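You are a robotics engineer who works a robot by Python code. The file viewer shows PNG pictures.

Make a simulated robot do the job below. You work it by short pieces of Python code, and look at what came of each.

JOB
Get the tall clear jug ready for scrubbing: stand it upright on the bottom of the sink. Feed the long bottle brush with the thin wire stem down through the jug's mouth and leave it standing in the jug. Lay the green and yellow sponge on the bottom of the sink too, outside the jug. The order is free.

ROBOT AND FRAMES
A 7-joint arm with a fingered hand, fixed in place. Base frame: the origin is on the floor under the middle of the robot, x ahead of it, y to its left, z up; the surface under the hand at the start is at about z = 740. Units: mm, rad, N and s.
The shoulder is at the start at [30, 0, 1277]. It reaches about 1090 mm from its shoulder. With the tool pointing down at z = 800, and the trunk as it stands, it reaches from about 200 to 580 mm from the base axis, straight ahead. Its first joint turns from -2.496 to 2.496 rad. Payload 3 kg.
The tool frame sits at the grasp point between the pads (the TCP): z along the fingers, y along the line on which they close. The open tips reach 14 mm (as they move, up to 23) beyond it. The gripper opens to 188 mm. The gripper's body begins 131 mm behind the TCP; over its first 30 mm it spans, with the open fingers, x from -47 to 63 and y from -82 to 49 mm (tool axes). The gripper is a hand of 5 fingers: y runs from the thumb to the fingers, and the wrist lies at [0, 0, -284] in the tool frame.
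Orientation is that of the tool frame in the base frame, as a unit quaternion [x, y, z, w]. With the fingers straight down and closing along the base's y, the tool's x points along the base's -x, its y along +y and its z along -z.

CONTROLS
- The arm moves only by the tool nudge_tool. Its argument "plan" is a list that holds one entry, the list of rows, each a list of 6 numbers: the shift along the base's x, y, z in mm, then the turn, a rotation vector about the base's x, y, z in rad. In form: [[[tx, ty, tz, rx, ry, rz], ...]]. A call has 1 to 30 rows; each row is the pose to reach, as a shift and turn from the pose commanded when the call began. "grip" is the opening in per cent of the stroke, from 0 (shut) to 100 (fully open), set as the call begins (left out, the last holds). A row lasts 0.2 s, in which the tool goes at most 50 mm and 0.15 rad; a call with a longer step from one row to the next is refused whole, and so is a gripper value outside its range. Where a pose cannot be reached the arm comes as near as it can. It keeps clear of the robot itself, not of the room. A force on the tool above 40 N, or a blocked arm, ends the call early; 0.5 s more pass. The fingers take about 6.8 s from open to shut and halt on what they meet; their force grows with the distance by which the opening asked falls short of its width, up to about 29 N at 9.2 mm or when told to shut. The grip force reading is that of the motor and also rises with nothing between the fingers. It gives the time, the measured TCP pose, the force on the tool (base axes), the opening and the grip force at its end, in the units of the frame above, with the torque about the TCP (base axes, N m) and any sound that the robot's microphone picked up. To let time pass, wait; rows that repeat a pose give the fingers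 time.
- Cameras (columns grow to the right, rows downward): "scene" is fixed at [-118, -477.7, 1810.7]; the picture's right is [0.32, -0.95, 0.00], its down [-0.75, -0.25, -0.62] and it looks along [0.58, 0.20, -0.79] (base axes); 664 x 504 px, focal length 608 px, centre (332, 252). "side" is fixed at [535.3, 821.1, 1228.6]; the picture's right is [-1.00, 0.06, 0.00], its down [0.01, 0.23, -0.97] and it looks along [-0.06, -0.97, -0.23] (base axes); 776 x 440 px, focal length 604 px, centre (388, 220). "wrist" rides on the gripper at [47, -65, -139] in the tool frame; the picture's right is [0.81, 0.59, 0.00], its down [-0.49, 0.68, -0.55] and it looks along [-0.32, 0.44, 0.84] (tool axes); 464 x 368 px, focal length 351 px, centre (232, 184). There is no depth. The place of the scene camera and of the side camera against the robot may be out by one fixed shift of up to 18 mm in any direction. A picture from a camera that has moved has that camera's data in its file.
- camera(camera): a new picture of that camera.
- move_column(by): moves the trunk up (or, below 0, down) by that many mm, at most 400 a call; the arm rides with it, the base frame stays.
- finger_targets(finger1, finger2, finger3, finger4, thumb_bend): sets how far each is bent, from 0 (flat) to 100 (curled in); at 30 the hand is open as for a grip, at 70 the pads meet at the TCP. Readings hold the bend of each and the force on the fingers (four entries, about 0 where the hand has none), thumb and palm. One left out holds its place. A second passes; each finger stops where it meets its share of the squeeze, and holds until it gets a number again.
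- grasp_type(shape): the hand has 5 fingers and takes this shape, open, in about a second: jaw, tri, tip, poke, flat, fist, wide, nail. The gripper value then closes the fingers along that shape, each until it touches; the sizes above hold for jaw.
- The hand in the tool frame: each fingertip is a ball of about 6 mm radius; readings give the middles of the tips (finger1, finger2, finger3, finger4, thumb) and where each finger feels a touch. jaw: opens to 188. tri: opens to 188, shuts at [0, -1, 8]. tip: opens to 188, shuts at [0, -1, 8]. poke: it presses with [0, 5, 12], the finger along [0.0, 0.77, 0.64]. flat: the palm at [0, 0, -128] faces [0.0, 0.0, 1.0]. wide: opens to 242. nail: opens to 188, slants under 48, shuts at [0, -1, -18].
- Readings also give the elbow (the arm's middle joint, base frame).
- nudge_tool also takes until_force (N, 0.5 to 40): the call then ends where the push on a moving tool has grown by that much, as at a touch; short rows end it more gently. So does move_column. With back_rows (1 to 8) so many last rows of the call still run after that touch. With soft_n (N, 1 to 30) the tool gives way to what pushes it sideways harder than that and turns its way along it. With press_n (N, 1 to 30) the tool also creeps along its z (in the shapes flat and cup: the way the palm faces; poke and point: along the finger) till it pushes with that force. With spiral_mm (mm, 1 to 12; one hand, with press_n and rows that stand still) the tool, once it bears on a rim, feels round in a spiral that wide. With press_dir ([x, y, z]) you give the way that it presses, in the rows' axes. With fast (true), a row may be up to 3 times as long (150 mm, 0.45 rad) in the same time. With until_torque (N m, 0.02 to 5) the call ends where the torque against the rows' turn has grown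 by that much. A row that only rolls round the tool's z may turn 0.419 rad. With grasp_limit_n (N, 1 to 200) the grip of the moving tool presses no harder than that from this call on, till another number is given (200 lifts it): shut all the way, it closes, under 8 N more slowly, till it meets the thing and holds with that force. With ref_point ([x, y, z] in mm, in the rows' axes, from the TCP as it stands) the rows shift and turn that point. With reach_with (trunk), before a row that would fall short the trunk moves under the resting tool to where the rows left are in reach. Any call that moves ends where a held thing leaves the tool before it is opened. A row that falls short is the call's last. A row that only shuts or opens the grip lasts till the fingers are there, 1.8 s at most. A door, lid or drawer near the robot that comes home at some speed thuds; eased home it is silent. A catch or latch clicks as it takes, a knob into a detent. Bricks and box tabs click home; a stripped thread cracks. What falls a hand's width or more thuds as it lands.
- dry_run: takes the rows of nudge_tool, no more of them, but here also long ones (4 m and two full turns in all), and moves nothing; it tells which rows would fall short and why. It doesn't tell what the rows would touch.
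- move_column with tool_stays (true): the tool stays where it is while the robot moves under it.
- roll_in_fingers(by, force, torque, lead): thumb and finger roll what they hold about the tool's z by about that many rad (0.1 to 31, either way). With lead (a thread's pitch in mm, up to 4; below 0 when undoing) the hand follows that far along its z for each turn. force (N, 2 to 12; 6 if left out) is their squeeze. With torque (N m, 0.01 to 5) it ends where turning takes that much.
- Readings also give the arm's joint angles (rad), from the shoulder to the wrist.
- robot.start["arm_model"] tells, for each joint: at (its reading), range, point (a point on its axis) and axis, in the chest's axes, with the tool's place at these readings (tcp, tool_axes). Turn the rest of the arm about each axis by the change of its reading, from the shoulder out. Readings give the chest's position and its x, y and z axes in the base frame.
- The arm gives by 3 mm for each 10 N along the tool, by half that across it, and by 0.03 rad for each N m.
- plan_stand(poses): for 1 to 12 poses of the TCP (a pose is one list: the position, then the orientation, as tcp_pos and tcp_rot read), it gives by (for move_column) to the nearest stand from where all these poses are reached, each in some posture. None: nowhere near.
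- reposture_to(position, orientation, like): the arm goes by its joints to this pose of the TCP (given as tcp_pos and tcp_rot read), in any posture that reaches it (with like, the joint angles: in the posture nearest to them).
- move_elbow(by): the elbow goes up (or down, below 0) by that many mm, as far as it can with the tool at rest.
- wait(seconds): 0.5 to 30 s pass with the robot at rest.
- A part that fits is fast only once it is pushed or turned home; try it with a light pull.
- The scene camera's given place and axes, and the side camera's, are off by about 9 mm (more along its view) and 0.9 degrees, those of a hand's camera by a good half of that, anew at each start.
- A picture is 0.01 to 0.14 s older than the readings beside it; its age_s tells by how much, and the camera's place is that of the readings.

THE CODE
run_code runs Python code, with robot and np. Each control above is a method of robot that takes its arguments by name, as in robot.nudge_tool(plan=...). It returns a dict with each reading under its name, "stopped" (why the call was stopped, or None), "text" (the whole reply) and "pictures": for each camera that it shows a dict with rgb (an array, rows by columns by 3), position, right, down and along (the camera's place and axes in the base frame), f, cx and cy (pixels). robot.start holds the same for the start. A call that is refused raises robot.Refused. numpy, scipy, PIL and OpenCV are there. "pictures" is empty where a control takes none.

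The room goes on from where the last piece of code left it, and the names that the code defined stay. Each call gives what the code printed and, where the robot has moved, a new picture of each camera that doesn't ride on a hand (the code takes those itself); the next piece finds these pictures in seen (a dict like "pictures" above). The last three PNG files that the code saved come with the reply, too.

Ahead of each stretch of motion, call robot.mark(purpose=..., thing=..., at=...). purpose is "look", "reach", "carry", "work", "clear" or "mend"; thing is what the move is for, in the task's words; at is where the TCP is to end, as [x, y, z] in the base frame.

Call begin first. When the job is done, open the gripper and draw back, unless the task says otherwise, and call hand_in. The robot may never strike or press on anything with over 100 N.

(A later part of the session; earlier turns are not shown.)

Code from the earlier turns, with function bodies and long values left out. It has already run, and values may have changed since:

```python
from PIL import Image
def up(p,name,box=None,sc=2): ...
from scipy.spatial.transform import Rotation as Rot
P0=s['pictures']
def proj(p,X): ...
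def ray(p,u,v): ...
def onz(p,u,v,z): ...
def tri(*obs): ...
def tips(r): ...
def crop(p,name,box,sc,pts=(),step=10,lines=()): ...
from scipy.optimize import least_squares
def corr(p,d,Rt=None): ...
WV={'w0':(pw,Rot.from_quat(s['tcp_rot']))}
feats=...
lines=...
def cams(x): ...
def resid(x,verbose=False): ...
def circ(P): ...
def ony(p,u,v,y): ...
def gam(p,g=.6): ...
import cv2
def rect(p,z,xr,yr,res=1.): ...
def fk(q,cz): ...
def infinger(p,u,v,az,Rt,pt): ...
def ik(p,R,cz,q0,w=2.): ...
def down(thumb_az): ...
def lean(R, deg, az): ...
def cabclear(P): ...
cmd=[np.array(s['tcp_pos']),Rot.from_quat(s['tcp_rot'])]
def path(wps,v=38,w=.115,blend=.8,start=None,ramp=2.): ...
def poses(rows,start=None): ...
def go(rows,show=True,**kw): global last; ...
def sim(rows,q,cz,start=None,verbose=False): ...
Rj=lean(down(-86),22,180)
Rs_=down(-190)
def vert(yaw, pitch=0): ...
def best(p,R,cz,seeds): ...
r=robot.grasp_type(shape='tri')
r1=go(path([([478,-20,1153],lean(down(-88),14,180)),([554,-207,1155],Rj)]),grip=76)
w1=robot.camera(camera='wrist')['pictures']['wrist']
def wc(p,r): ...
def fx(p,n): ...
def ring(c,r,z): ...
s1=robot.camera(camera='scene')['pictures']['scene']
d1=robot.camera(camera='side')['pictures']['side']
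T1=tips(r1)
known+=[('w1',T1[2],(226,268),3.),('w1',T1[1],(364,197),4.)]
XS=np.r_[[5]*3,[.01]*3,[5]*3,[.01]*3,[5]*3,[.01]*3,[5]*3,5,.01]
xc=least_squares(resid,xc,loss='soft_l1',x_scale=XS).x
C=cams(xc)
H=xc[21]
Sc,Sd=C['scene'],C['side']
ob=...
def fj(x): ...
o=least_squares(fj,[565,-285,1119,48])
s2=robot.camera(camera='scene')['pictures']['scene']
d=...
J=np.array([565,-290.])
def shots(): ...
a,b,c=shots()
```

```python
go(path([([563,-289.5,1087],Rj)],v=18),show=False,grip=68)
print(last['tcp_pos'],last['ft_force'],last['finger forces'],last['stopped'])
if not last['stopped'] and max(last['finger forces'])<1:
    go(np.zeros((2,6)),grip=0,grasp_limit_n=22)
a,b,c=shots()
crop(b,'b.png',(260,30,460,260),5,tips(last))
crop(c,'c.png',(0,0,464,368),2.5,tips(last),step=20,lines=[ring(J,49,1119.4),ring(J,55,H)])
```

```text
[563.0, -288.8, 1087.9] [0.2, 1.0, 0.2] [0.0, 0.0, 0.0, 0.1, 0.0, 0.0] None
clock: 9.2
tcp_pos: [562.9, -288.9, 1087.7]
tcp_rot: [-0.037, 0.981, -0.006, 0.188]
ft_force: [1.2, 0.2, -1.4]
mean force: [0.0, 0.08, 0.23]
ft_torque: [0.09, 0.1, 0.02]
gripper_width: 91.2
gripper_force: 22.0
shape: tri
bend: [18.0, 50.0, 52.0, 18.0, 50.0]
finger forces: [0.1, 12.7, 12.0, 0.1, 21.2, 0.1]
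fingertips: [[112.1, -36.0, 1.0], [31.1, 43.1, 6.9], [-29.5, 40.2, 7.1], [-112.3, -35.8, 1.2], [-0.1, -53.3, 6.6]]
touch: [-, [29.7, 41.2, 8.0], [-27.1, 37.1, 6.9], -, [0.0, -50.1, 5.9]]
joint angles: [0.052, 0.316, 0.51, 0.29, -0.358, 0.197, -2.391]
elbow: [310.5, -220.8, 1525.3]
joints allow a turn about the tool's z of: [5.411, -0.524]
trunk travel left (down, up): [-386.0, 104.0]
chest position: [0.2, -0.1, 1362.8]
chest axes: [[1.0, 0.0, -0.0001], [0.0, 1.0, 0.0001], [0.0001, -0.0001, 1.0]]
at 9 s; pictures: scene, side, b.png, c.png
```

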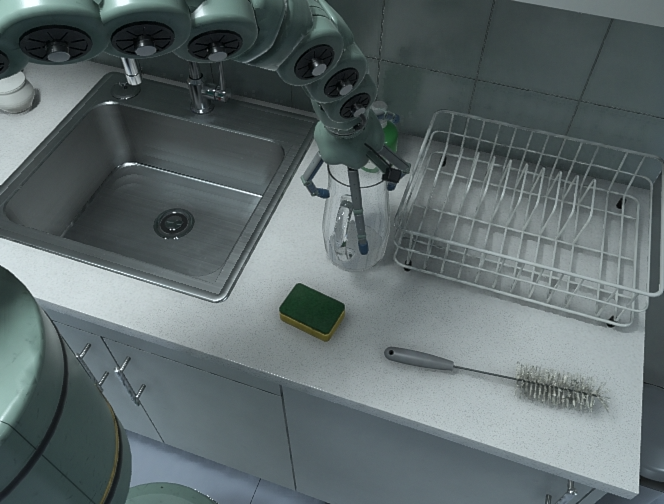

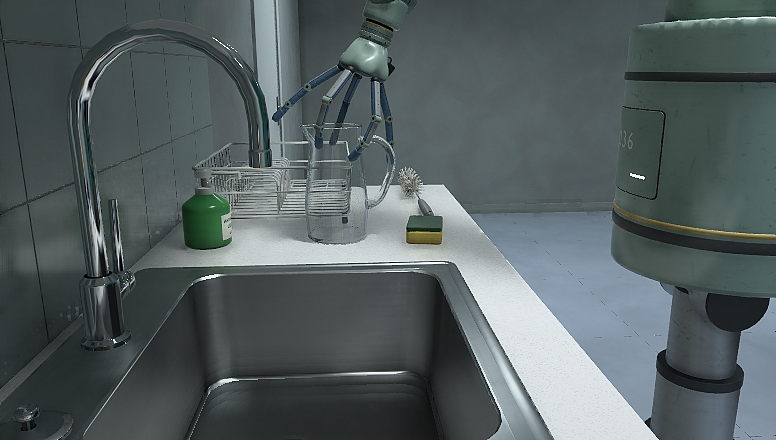

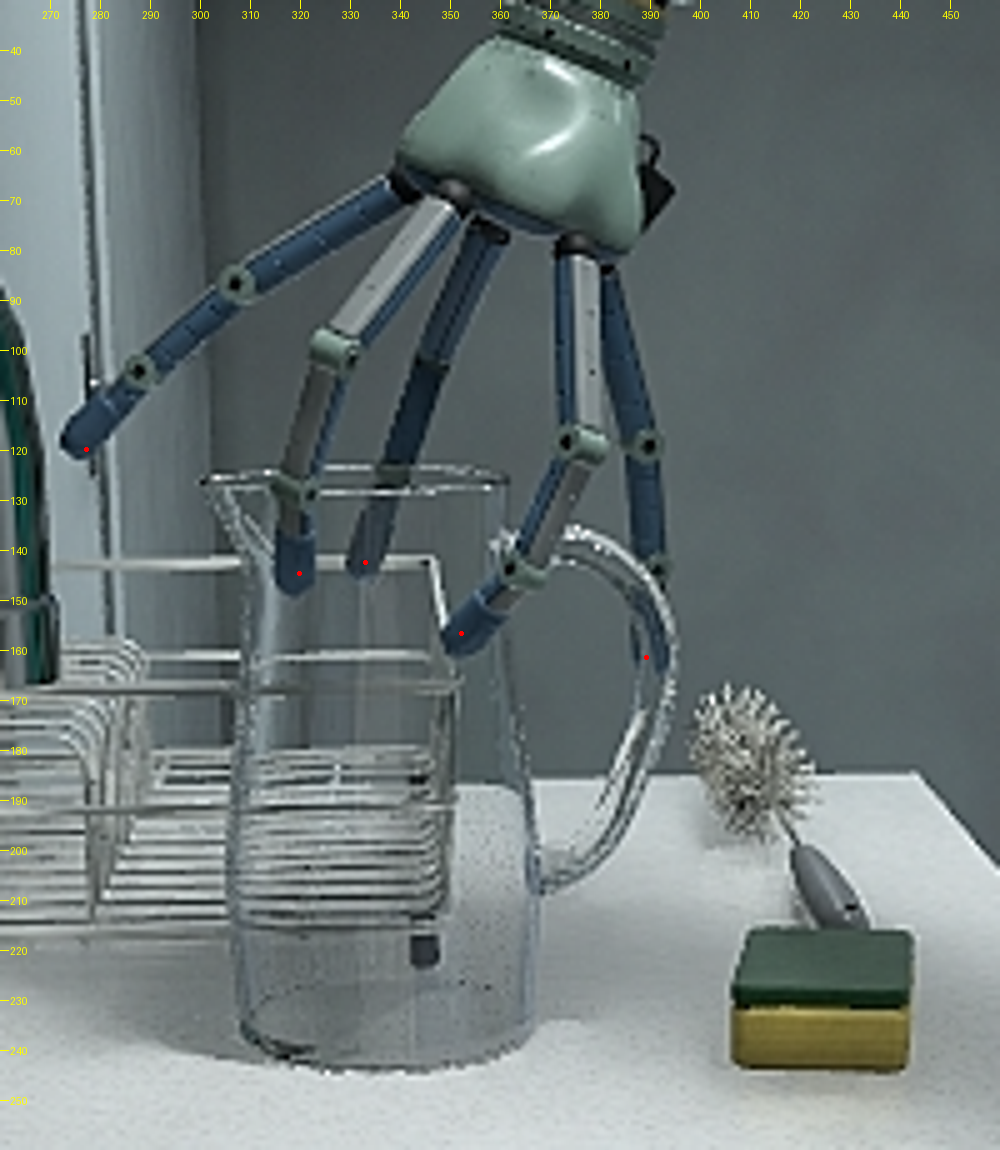

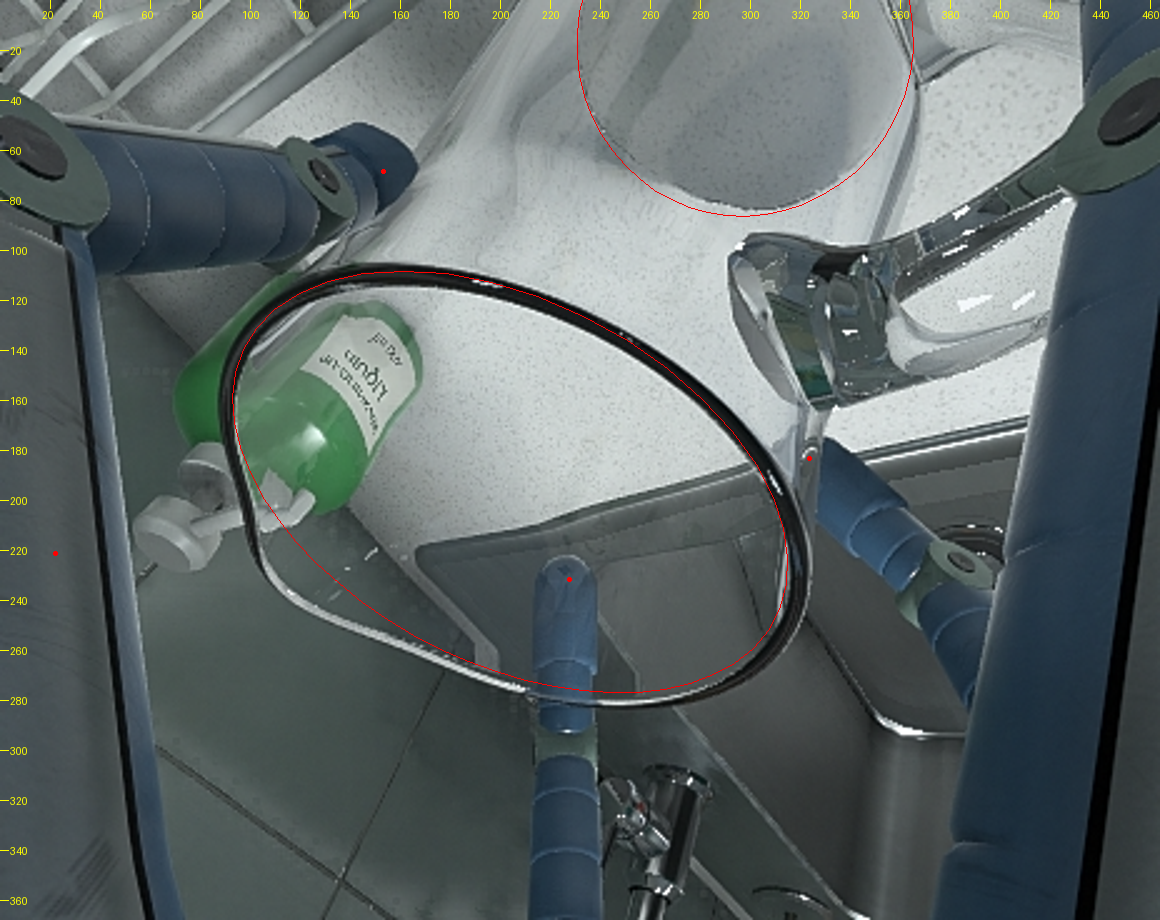

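```python
robot.mark(purpose='carry',thing='tall clear jug',at=[563,30,922])
go(path([([562,-287,1105],Rj),([560,-270,1123],Rj)],v=14))
a,b,c=shots()
dJ=np.array(last['tcp_pos'])-[562.9,-288.9,1087.7]
LL=[ring(J+dJ[:2],49,1119.4+dJ[2]),ring(J+dJ[:2],55,H+dJ[2])]
crop(b,'b.png',(260,30,460,260),4,lines=LL)
crop(c,'c.png',(0,0,464,368),2.5,step=20,lines=LL)
```

```text
clock: 11.1
tcp_pos: [560.5, -271.5, 1122.2]
tcp_rot: [-0.035, 0.981, -0.006, 0.191]
ft_force: [0.6, 0.0, -8.5]
ft_torque: [0.04, -0.02, -0.02]
gripper_width: 90.2
gripper_force: 21.7
shape: tri
bend: [25.0, 51.0, 52.0, 25.0, 50.0]
finger forces: [0.0, 10.4, 12.3, 0.0, 20.5, 0.1]
fingertips: [[103.8, -33.0, 5.8], [30.3, 41.8, 7.9], [-29.5, 40.2, 7.1], [-102.6, -33.6, 5.3], [-0.5, -52.0, 6.8]]
touch: [-, [28.4, 39.5, 8.4], [-27.3, 36.5, 7.7], -, [-0.6, -49.6, 7.3]]
joint angles: [0.134, 0.272, 0.456, 0.335, -0.501, 0.187, -2.197]
elbow: [300.3, -224.3, 1555.2]
joints allow a turn about the tool's z of: [5.76, -0.698]
trunk travel left (down, up): [-386.0, 104.0]
chest position: [0.6, -0.2, 1362.7]
chest axes: [[1.0, 0.0, -0.0004], [0.0, 1.0, 0.0001], [0.0004, -0.0001, 1.0]]
at 11 s; pictures: scene, side, b.png, c.png
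```

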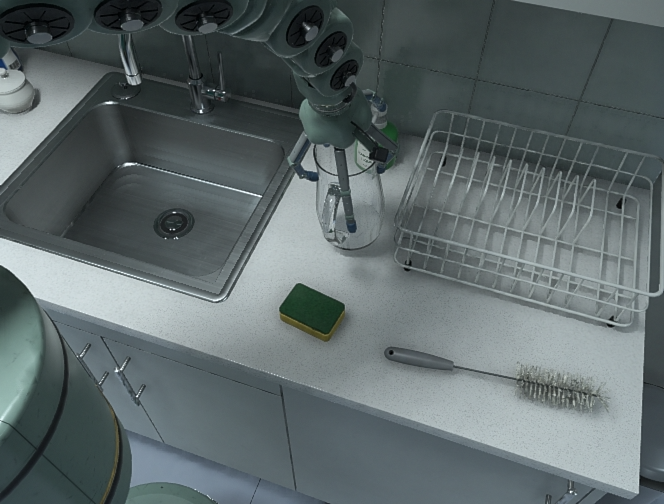

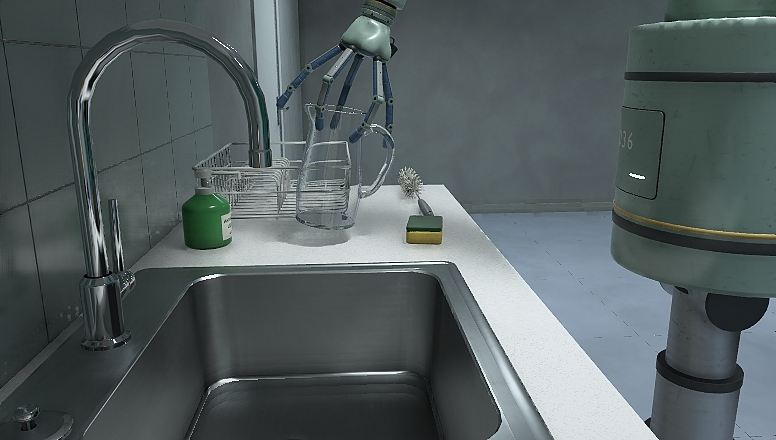

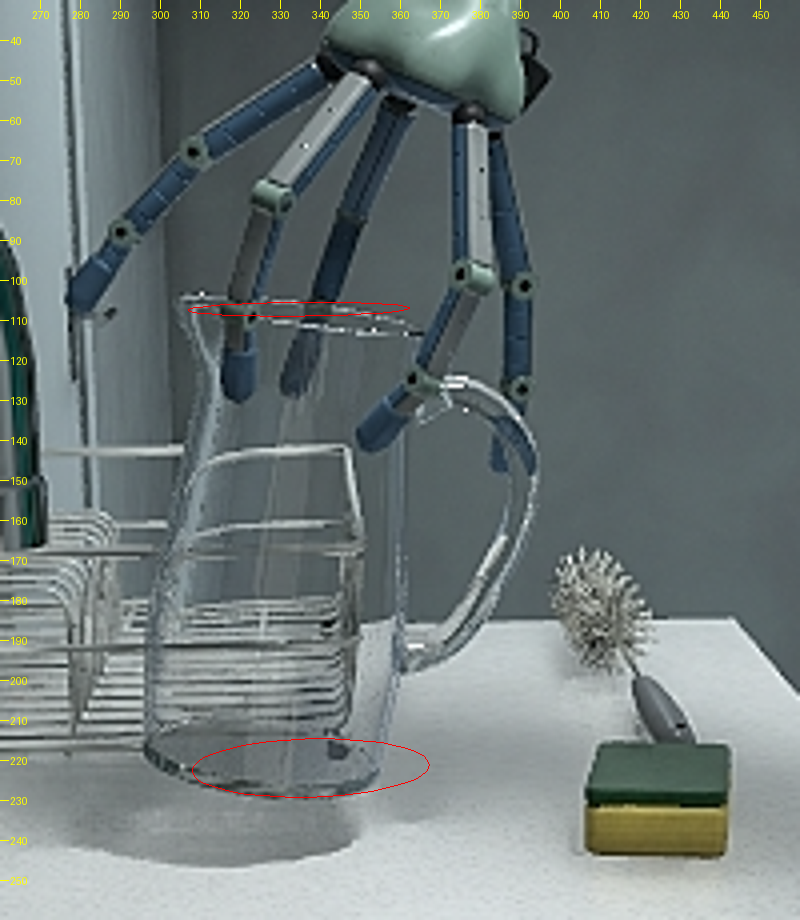

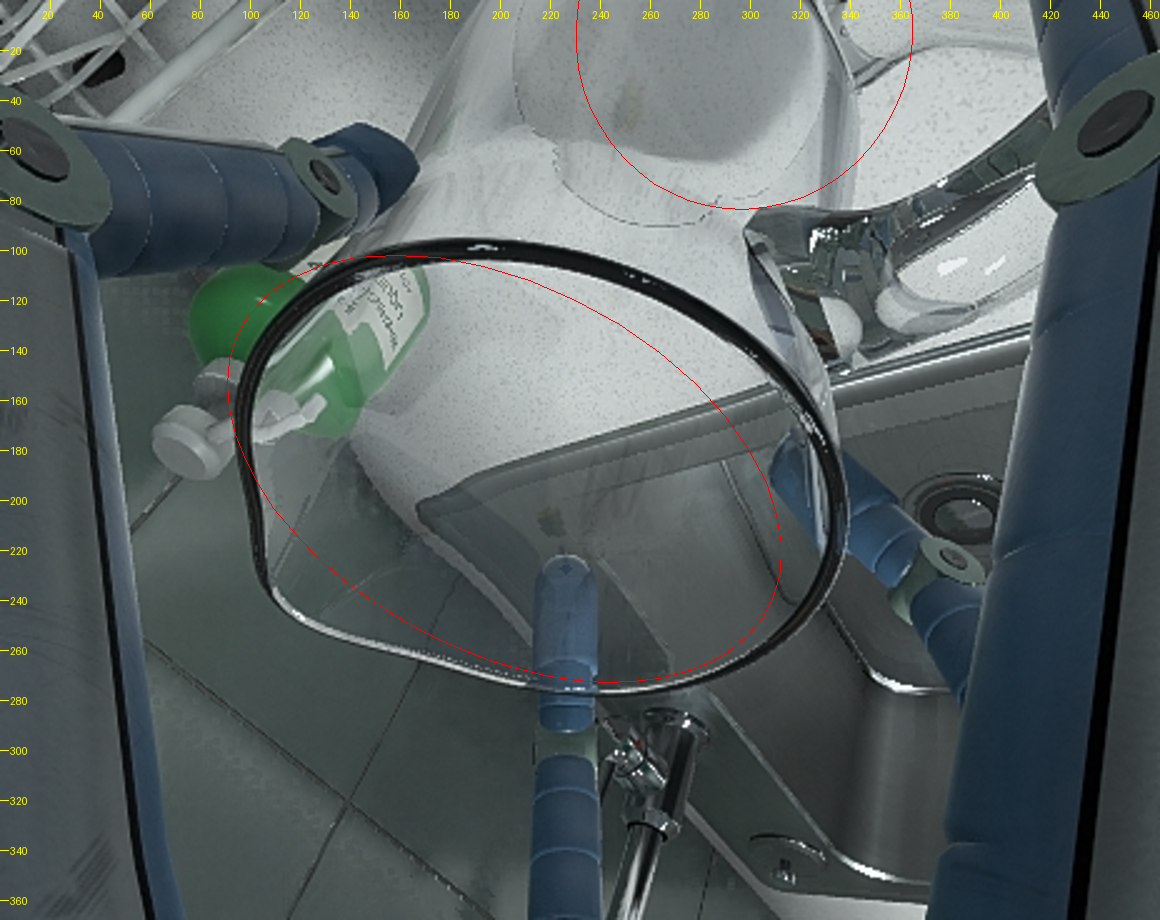

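```python
def ring3(c,n,r):
    n=n/np.linalg.norm(n);e1=np.cross([0,1,0],n);e1/=np.linalg.norm(e1);e2=np.cross(n,e1)
    return [c+r*(np.cos(t)*e1+np.sin(t)*e2) for t in np.linspace(0,2*np.pi,49)]
def jugfit(obs,extra,x0):
    def f(x):
        n=np.array([x[3],x[4],1.]);n/=np.linalg.norm(n);r=[]
        for p,u,v in obs:
            d=ray(p,u,v);X=p['position']+d*((x[:3]-p['position'])@n)/(d@n);r.append(np.linalg.norm(X-x[:3])-50)
        for p,h,u,v in extra: r+=list(proj(p,x[:3]-n*h)-[u,v])
        return r
    o=least_squares(f,np.r_[x0,0,0]);n=np.array([o.x[3],o.x[4],1.]);n/=np.linalg.norm(n)
    print('rim',o.x[:3],'base',o.x[:3]-209*n,'tilt',np.degrees(np.arctan(o.x[3:])),o.fun);return o.x[:3],n
jc,jn=jugfit([(c,u/2.5,v/2.5) for u,v in[(245,420),(270,335),(370,262),(490,245),(640,280),(760,360),(835,490),(800,615),(700,675)]],[(b,209,325.5,220)],[555,-272,1152])
a2,b2,c2=shots()
print(np.abs(cv2.GaussianBlur(c2['rgb'].astype(np.float32),(0,0),1)-cv2.GaussianBlur(c['rgb'].astype(np.float32),(0,0),1)).max())
LL=[ring3(jc,jn,50),ring3(jc-209*jn,jn,55)]
crop(b2,'b.png',(260,30,460,260),4,lines=LL);crop(a2,'a.png',(280,100,420,280),5,lines=LL)
crop(c2,'c.png',(0,0,464,368),2.5,step=20,lines=LL)
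```

```text
rim [ 556.8 -269.  1152.8] base [ 585.4 -276.1  945.9] tilt [-7.9  2. ] [-0.4 -0.1  0.2  0.3  0.  -0.3 -0.2  0.  -0.   0.   0.5]
2.996048
at 11 s; pictures: b.png, a.png, c.png
```

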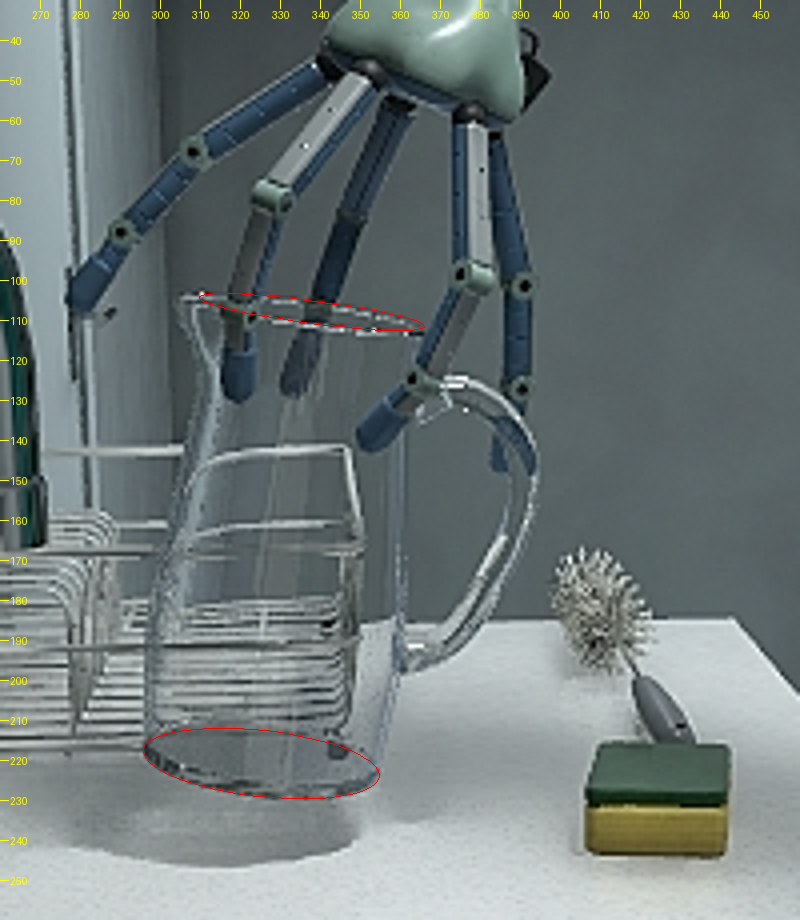

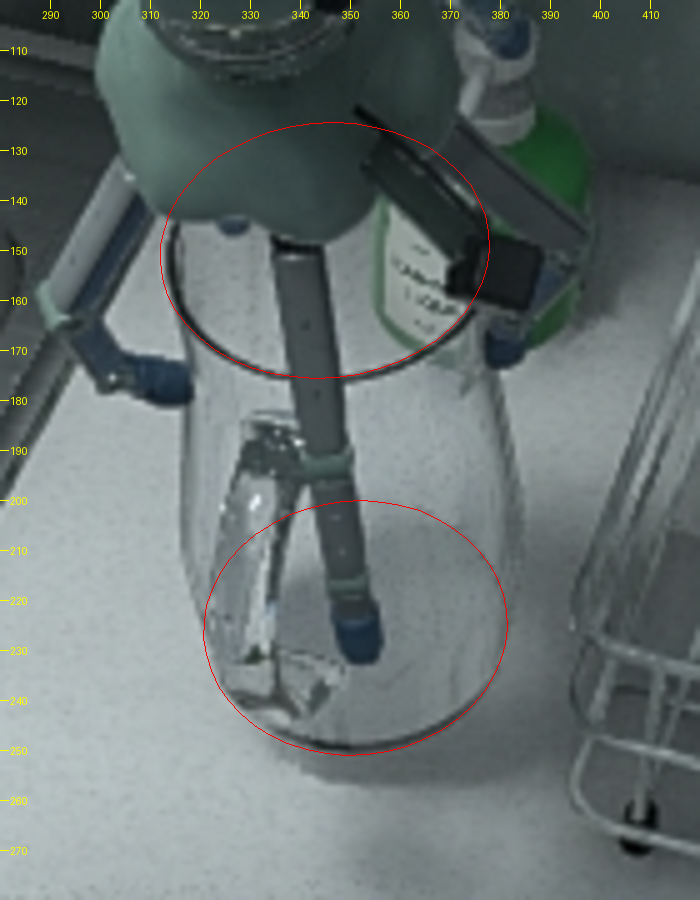

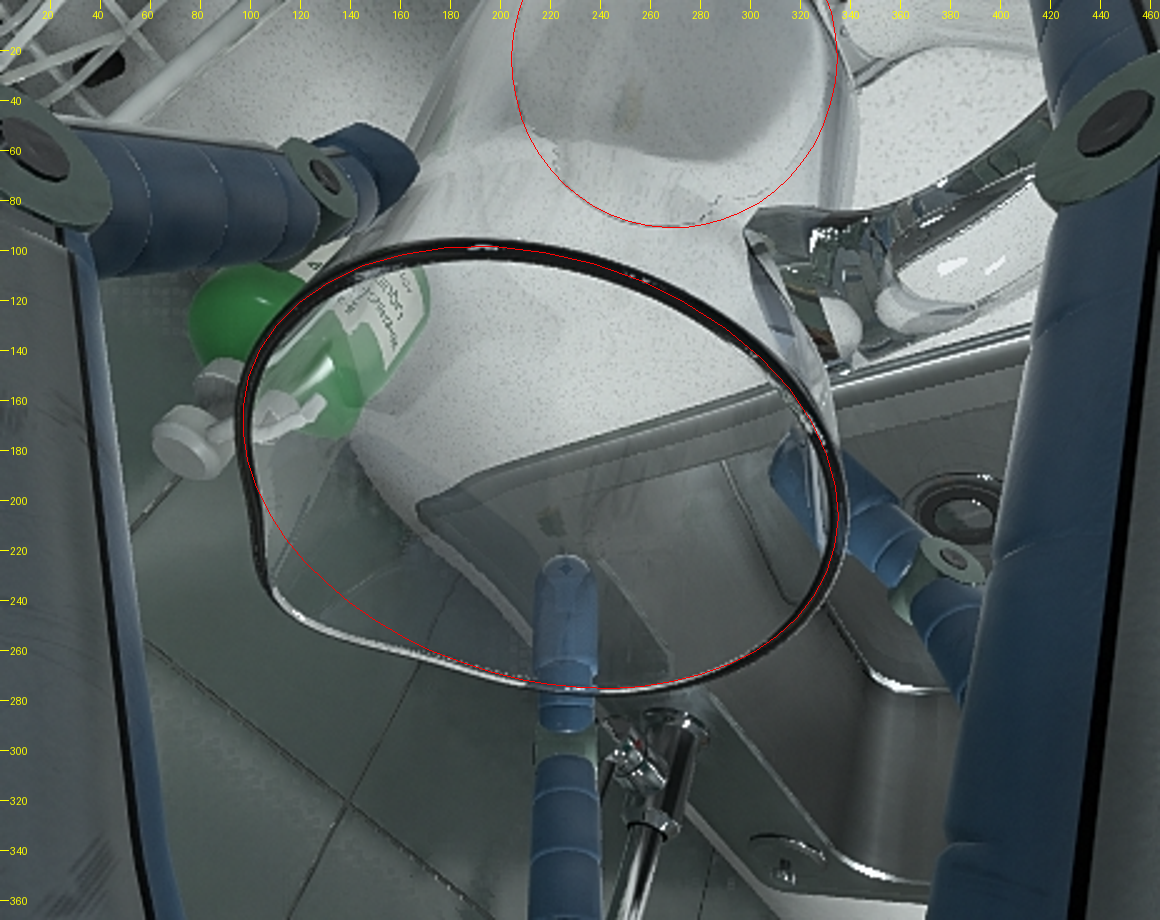

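```python
Rl=Rot.from_quat(last['tcp_rot']);jl=(Rl.inv().apply(jc-last['tcp_pos']),Rl.inv().apply(jn))
Rj2=Rot.from_rotvec([np.radians(2),0,0])*lean(down(-86),12,180)
rows=path([([556,-180,1126],Rj),([556,15,1124],Rj),([560,30,1060],lean(down(-86),18,180)),([563,30,952],Rj2)],v=28,ramp=3)
sim(rows,np.array(last['joint angles']),1363);print(robot.dry_run(plan=[rows.tolist()])['text'])
go(rows,grasp_limit_n=25)
a,b,c=shots()
Rl=Rot.from_quat(last['tcp_rot']);jc=Rl.apply(jl[0])+last['tcp_pos'];jn=Rl.apply(jl[1]);print(jc,jn*57.3)
LL=[ring3(jc,jn,50),ring3(jc-209*jn,jn,55)]
crop(gam(b),'b.png',(220,160,480,440),4,lines=LL);crop(gam(a),'a.png',(120,120,300,320),5,lines=LL)
crop(c,'c.png',(0,0,464,368),2.5,step=20,lines=LL)
```

```text
20 rows q [-0.14, 0.4, 0.11, 0.39, -0.17, 0.06, -1.55] err 0.0 cab [ 70.  99. 123. 150.]
every row is in reach
fingertips at the last pose, as now bent (base frame): [[465.0, -10.0, 924.0], [532.0, 70.0, 938.0], [589.0, 71.0, 952.0], [666.0, 2.0, 968.0], [567.0, -22.0, 944.0]]
clock: 15.6
tcp_pos: [562.0, 30.5, 951.3]
tcp_rot: [-0.034, 0.994, 0.013, 0.105]
ft_force: [0.7, -0.5, -8.7]
ft_torque: [0.02, -0.14, 0.02]
gripper_width: 89.8
gripper_force: 24.5
shape: tri
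bend: [25.0, 51.0, 52.0, 25.0, 50.0]
finger forces: [0.0, 11.0, 14.6, 0.0, 23.3, 0.0]
fingertips: [[103.8, -33.0, 5.8], [30.3, 41.8, 7.9], [-29.2, 38.6, 7.2], [-102.6, -33.6, 5.3], [-0.5, -52.0, 6.8]]
touch: [-, [27.8, 38.4, 8.0], [-26.6, 36.6, 6.8], -, [-0.2, -49.0, 7.1]]
joint angles: [-0.182, 0.403, 0.15, 0.386, -0.283, 0.058, -1.473]
elbow: [422.4, 9.3, 1450.7]
joints allow a turn about the tool's z of: [4.887, -1.571]
trunk travel left (down, up): [-386.0, 104.0]
chest position: [0.4, 0.2, 1363.2]
chest axes: [[1.0, 0.0, -0.0004], [0.0, 1.0, 0.0], [0.0004, 0.0, 1.0]]
[563.7  32.1 982.2] [ 2.2  0.1 57.3]
at 16 s; pictures: scene, side, b.png, a.png, c.png
```

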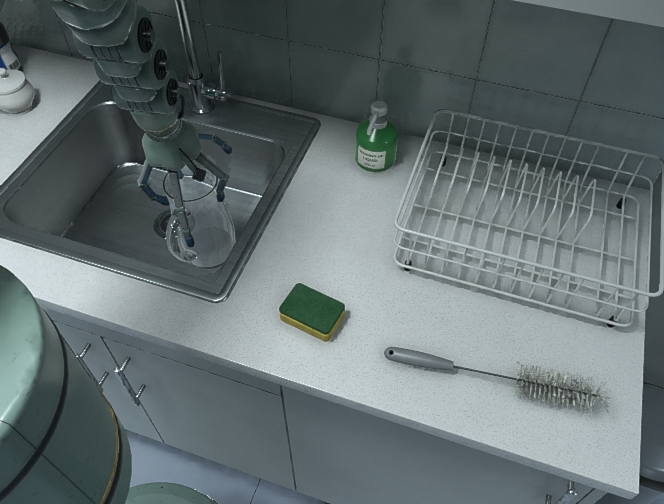

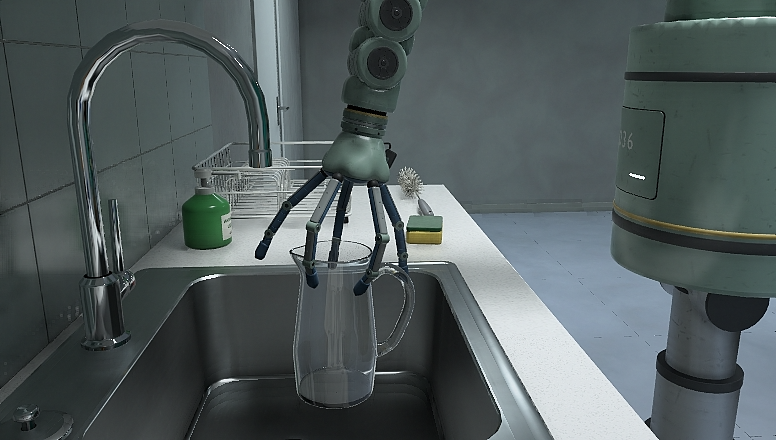

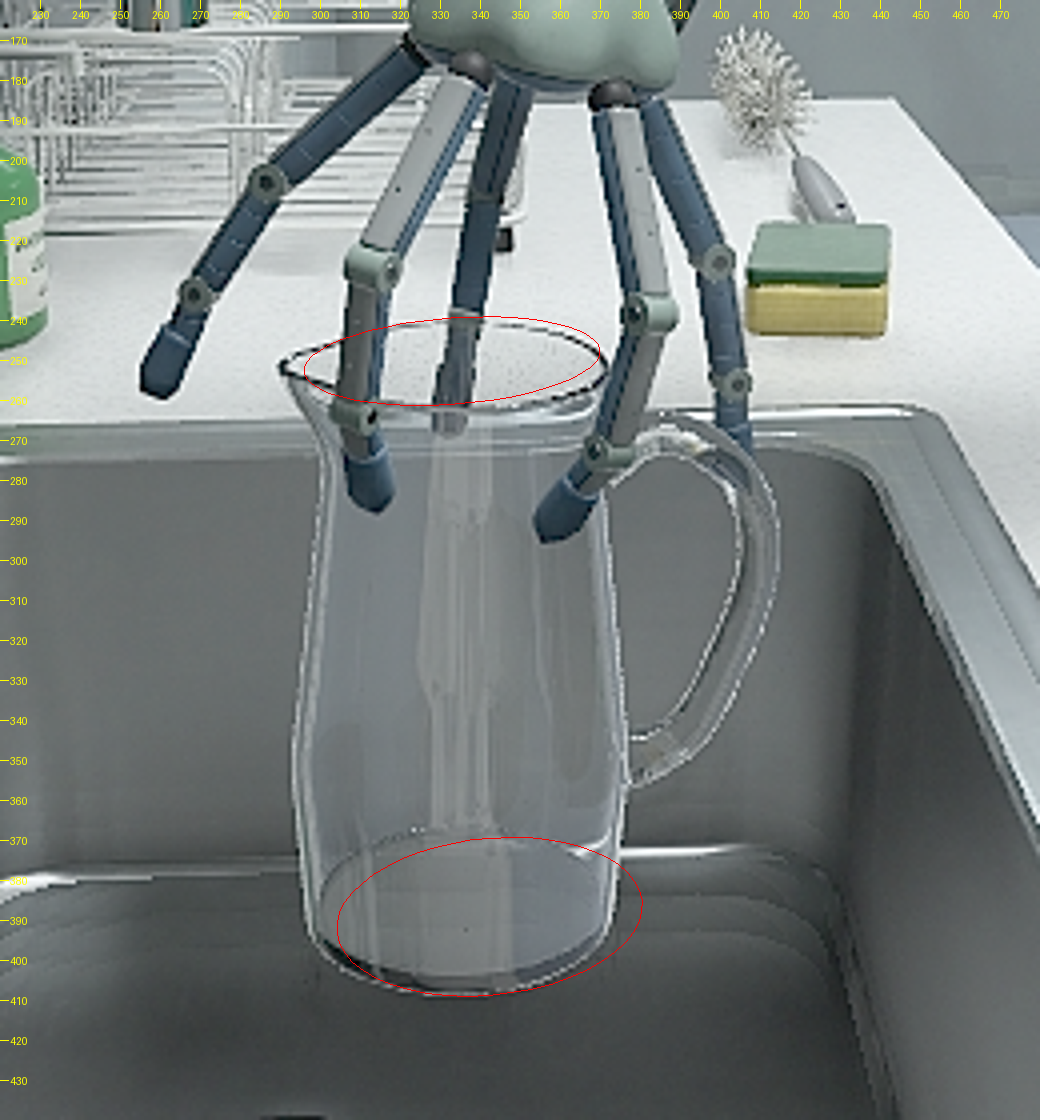

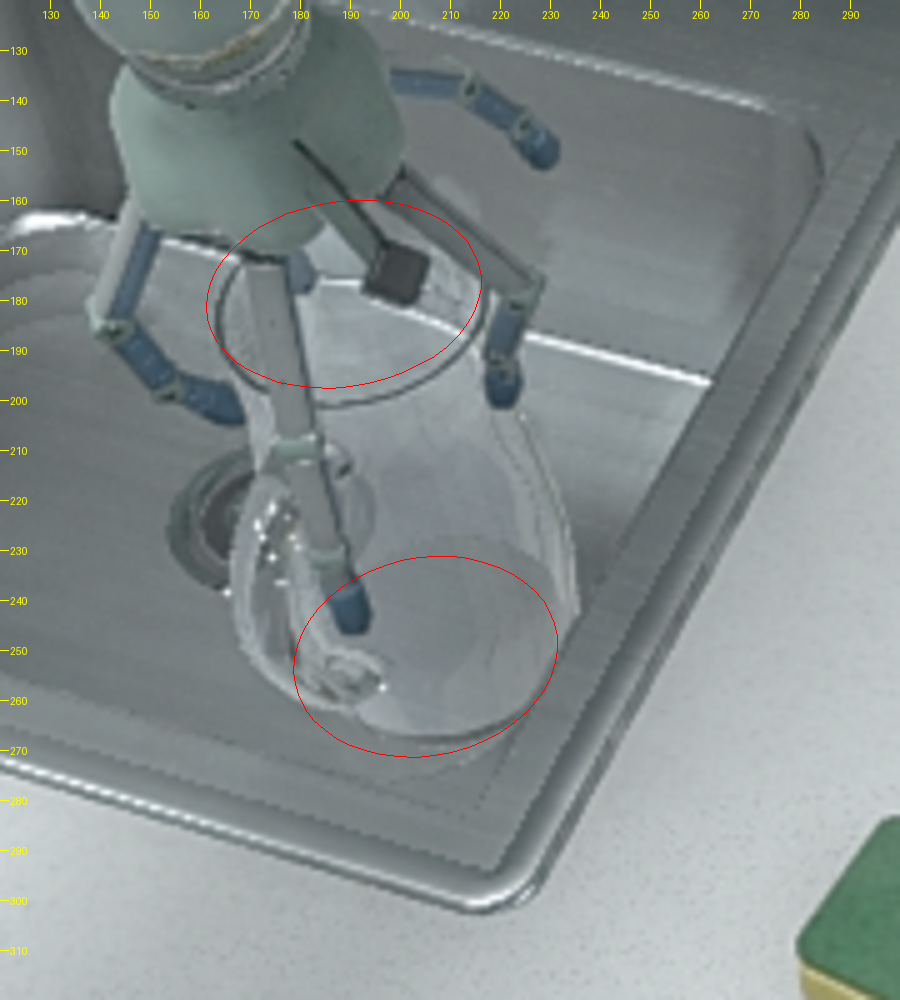

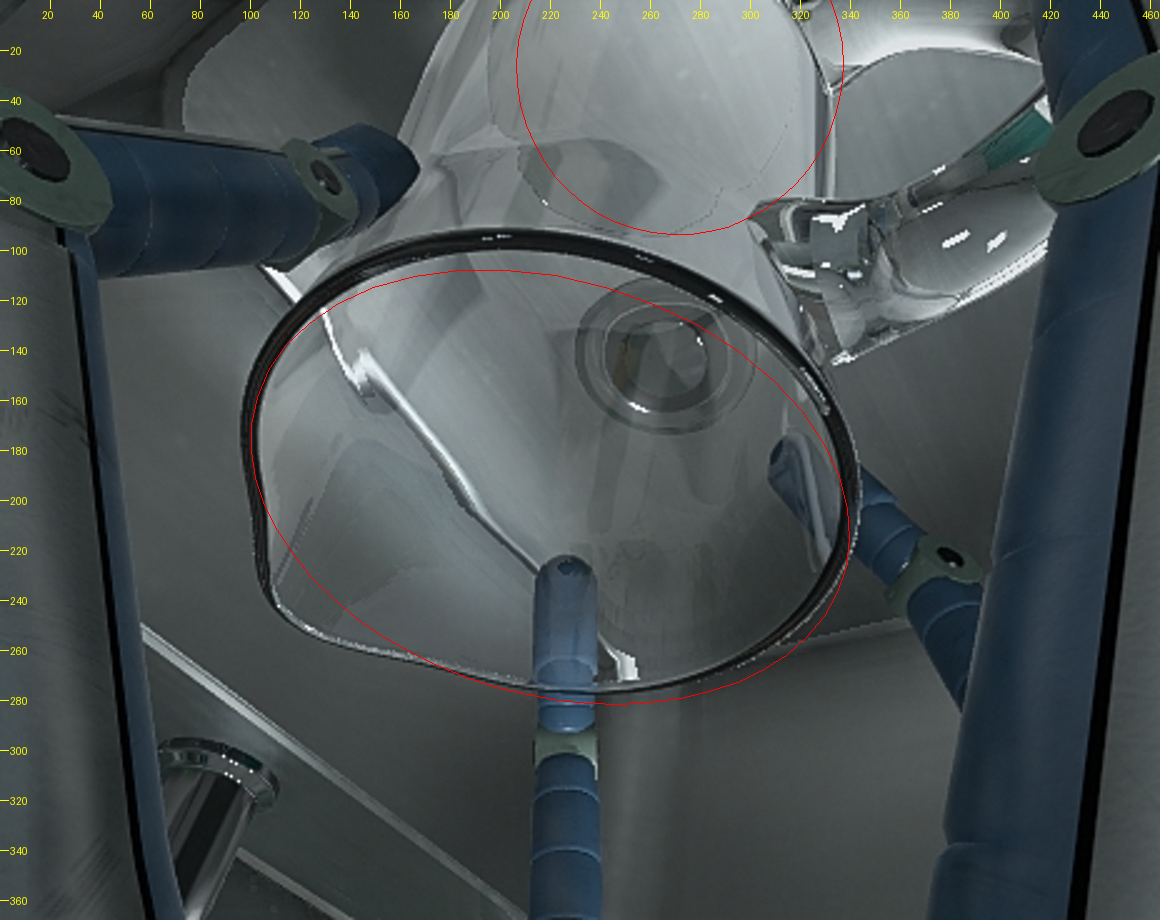

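```python
dz=np.cumsum([4,5,5,5,3]+[2.2]*11)
rows=[[0,0,-d,0,min(1,d/19)*np.radians(1),0] for d in dz]
go(rows,until_force=5)
a,b,c=shots()
crop(gam(b),'b.png',(220,180,480,440),4,lines=[ring([564,29],50,last['tcp_pos'][2]+30),ring([564,29],55,last['tcp_pos'][2]-179)])
```

```text
CMD RESET
clock: 18.3
tcp_pos: [562.8, 29.7, 921.9]
tcp_rot: [-0.033, 0.995, 0.011, 0.097]
ft_force: [0.8, 0.0, -6.0]
ft_torque: [0.02, -0.08, 0.0]
gripper_width: 89.9
gripper_force: 24.8
shape: tri
bend: [25.0, 51.0, 52.0, 25.0, 50.0]
finger forces: [0.1, 10.4, 15.6, 0.0, 23.5, 0.0]
fingertips: [[103.8, -33.0, 5.8], [30.3, 41.8, 7.9], [-29.2, 38.6, 7.2], [-102.6, -33.6, 5.3], [-0.5, -52.0, 6.8]]
touch: [-, [27.7, 39.0, 7.8], [-26.6, 36.9, 6.1], -, [0.9, -49.6, 6.3]]
joint angles: [-0.26, 0.435, 0.211, 0.358, -0.237, 0.068, -1.567]
elbow: [428.0, 11.2, 1422.9]
joints allow a turn about the tool's z of: [4.712, -1.396]
trunk travel left (down, up): [-386.0, 104.0]
chest position: [0.1, 0.3, 1363.2]
chest axes: [[1.0, 0.0, -0.0002], [0.0, 1.0, -0.0001], [0.0002, 0.0001, 1.0]]
stopped in row 11: the force on the tool changed by as much as was asked; the commanded pose now lies on the row's line, as far along as the tool got
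at 18 s; pictures: scene, side, b.png
```

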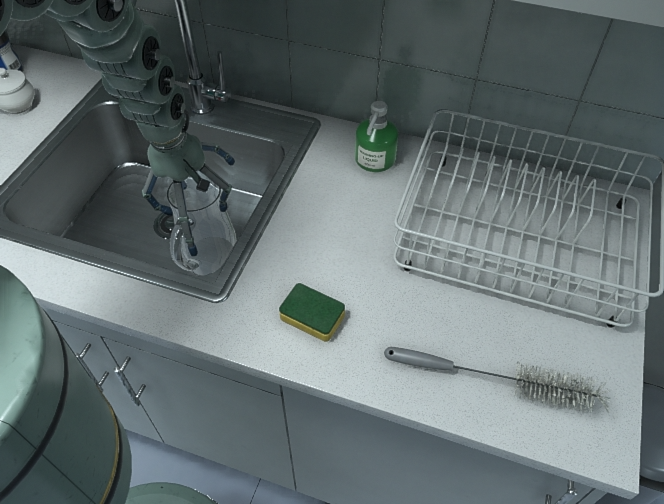

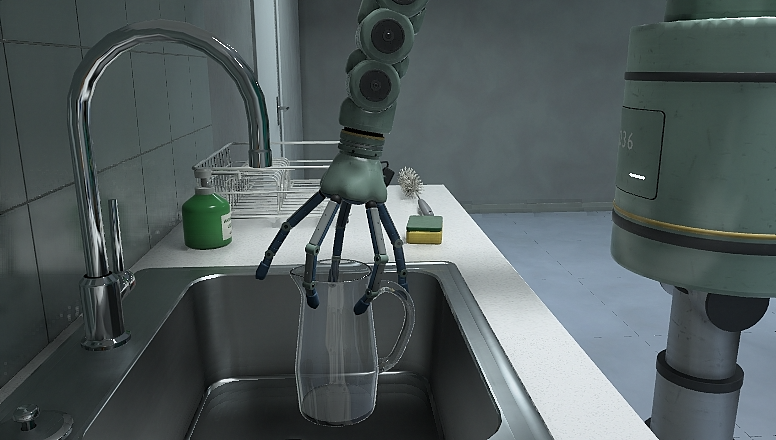

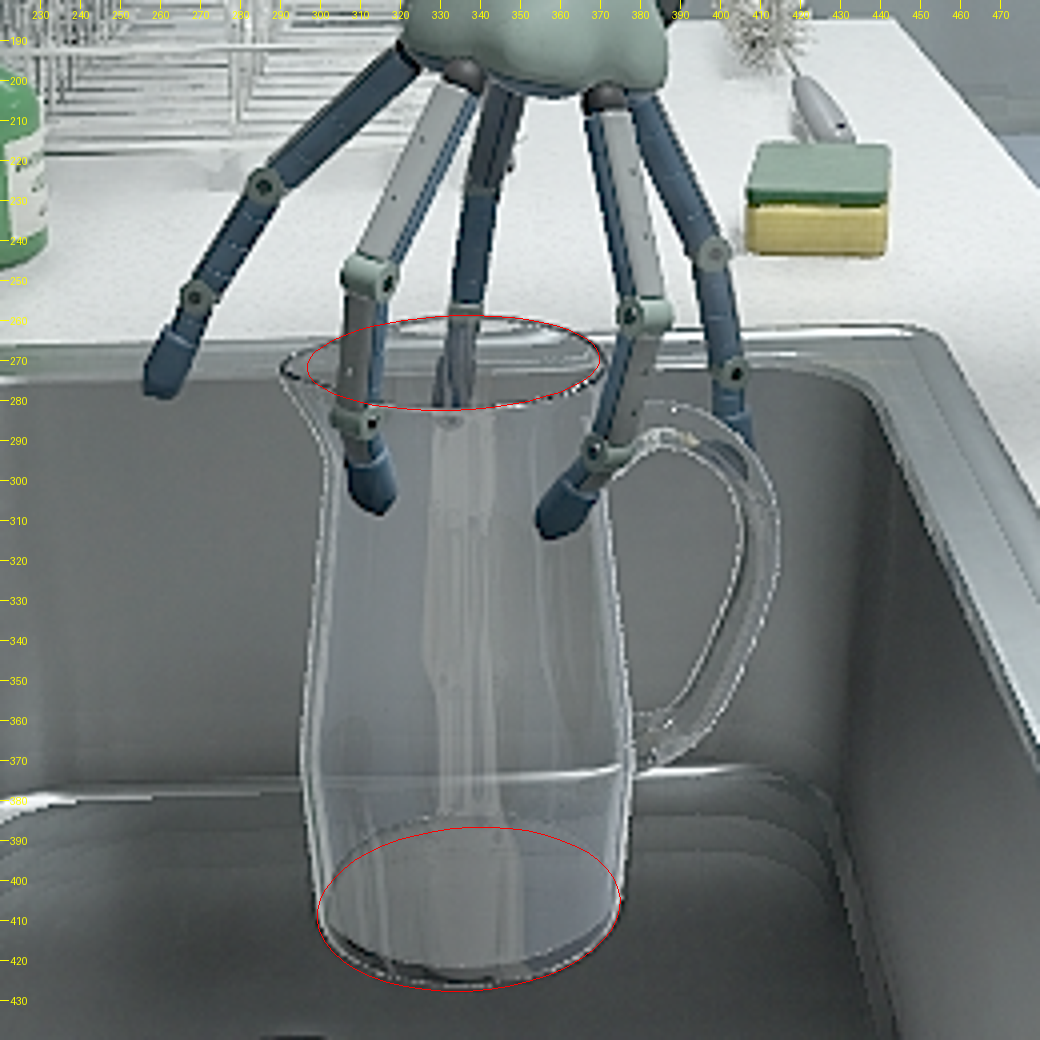

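```python
SP=np.array([tri((Sc,*a_),(Sd,*b_))[0] for a_,b_ in [((277.5,309),(442.8,227.5)),((298.5,281.5),(406,227.5)),((346.5,305),(409.5,215.8)),((327,335.5),(443,215.8))]]);print(SP,SP.mean(0))
robot.mark(purpose='clear',thing='tall clear jug',at=[558,30,1015])
go([[0,0,-1.5,0,0,0]],show=False,grip=56);print(last['tcp_pos'],last['ft_force'],last['finger forces'],last['gripper_width'],last['stopped'])
last=robot.grasp_type(shape='jaw');print(last['text'])
if max(last['finger forces'])<1:
    robot.mark(purpose='reach',thing='green and yellow sponge',at=[395,-270,934])
    rows=path([([558,30,1020],cmd[1]),([470,-130,1035],down(-145)),([396,-269,1005],Rs_)],w=.125,blend=.7)
    sim(rows,np.array(last['joint angles']),1363);dr=robot.dry_run(plan=[rows.tolist()])['text'];print(dr)
    if dr.startswith('every'):
        go(rows,grip=70)
        a,b,c=shots()
        crop(c,'c.png',(0,0,464,368),2.5,tips(last),step=20,lines=[list(SP)+[SP[0]]])
        crop(b,'b.png',(360,100,500,260),6,tips(last),lines=[list(SP)+[SP[0]]])
        crop(a,'a.png',(240,210,400,360),6,tips(last),lines=[list(SP)+[SP[0]]])
```

```text
[[ 375.2 -217.6  943.8]
 [ 439.7 -229.9  941.7]
 [ 423.4 -321.2  940.5]
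 [ 358.6 -310.2  941.6]] [ 399.2 -269.7  941.9]
[563.5, 29.5, 920.2] [0.3, 0.2, 0.2] [0.1, 0.1, 0.1, 0.1, 0.2, 0.1] 108.3 None
clock: 20.0
tcp_pos: [563.3, 29.5, 920.0]
tcp_rot: [-0.033, 0.995, 0.01, 0.096]
ft_force: [-0.3, -0.4, 0.3]
ft_torque: [0.03, -0.01, 0.0]
gripper_width: 182.9
gripper_force: 0.1
shape: jaw
bend: [29.0, 30.0, 30.0, 30.0, 32.0]
finger forces: [0.1, 0.0, 0.0, 0.0, 0.0, 0.0]
fingertips: [[95.8, -30.8, 8.2], [57.6, 79.9, 7.6], [-57.7, 80.3, 8.1], [-95.0, -31.3, 7.9], [-0.3, -99.3, 7.3]]
joint angles: [-0.267, 0.438, 0.213, 0.354, -0.23, 0.07, -1.576]
elbow: [428.1, 12.2, 1424.4]
trunk travel left (down, up): [-386.0, 104.0]
chest position: [-0.8, 0.8, 1361.9]
chest axes: [[1.0, 0.0, 0.0], [0.0, 1.0, 0.0], [0.0, 0.0, 1.0]]
20 rows q [0.64, 0.34, -0.0, 0.42, 0.0, 0.15, -0.46] err 0.0 cab [ 57.  83. 106. 134.]
every row is in reach
fingertips at the last pose, as now bent (base frame): [[382.0, -169.0, 997.0], [484.0, -226.0, 997.0], [464.0, -340.0, 997.0], [348.0, -358.0, 996.0], [298.0, -252.0, 996.0]]
clock: 24.5
tcp_pos: [393.7, -268.4, 1005.2]
tcp_rot: [0.767, 0.642, 0.001, 0.002]
ft_force: [0.0, 0.5, 0.7]
ft_torque: [-0.04, -0.03, -0.03]
gripper_width: 131.0
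gripper_force: 0.0
shape: jaw
bend: [42.0, 42.0, 42.0, 42.0, 42.0]
finger forces: [0.1, 0.0, 0.1, 0.0, 0.0, 0.0]
fingertips: [[67.6, -22.0, 6.7], [42.0, 58.3, 7.9], [-41.7, 58.0, 8.0], [-68.6, -21.7, 7.3], [0.2, -71.9, 7.7]]
joint angles: [0.621, 0.339, 0.019, 0.424, -0.044, 0.14, -0.436]
elbow: [331.9, -228.7, 1511.6]
joints allow a turn about the tool's z of: [3.84, -2.793]
trunk travel left (down, up): [-386.0, 104.0]
chest position: [-0.7, 0.7, 1361.9]
chest axes: [[1.0, 0.0, -0.0001], [0.0, 1.0, 0.0001], [0.0001, -0.0001, 1.0]]
at 25 s; pictures: scene, side, c.png, b.png, a.png
```

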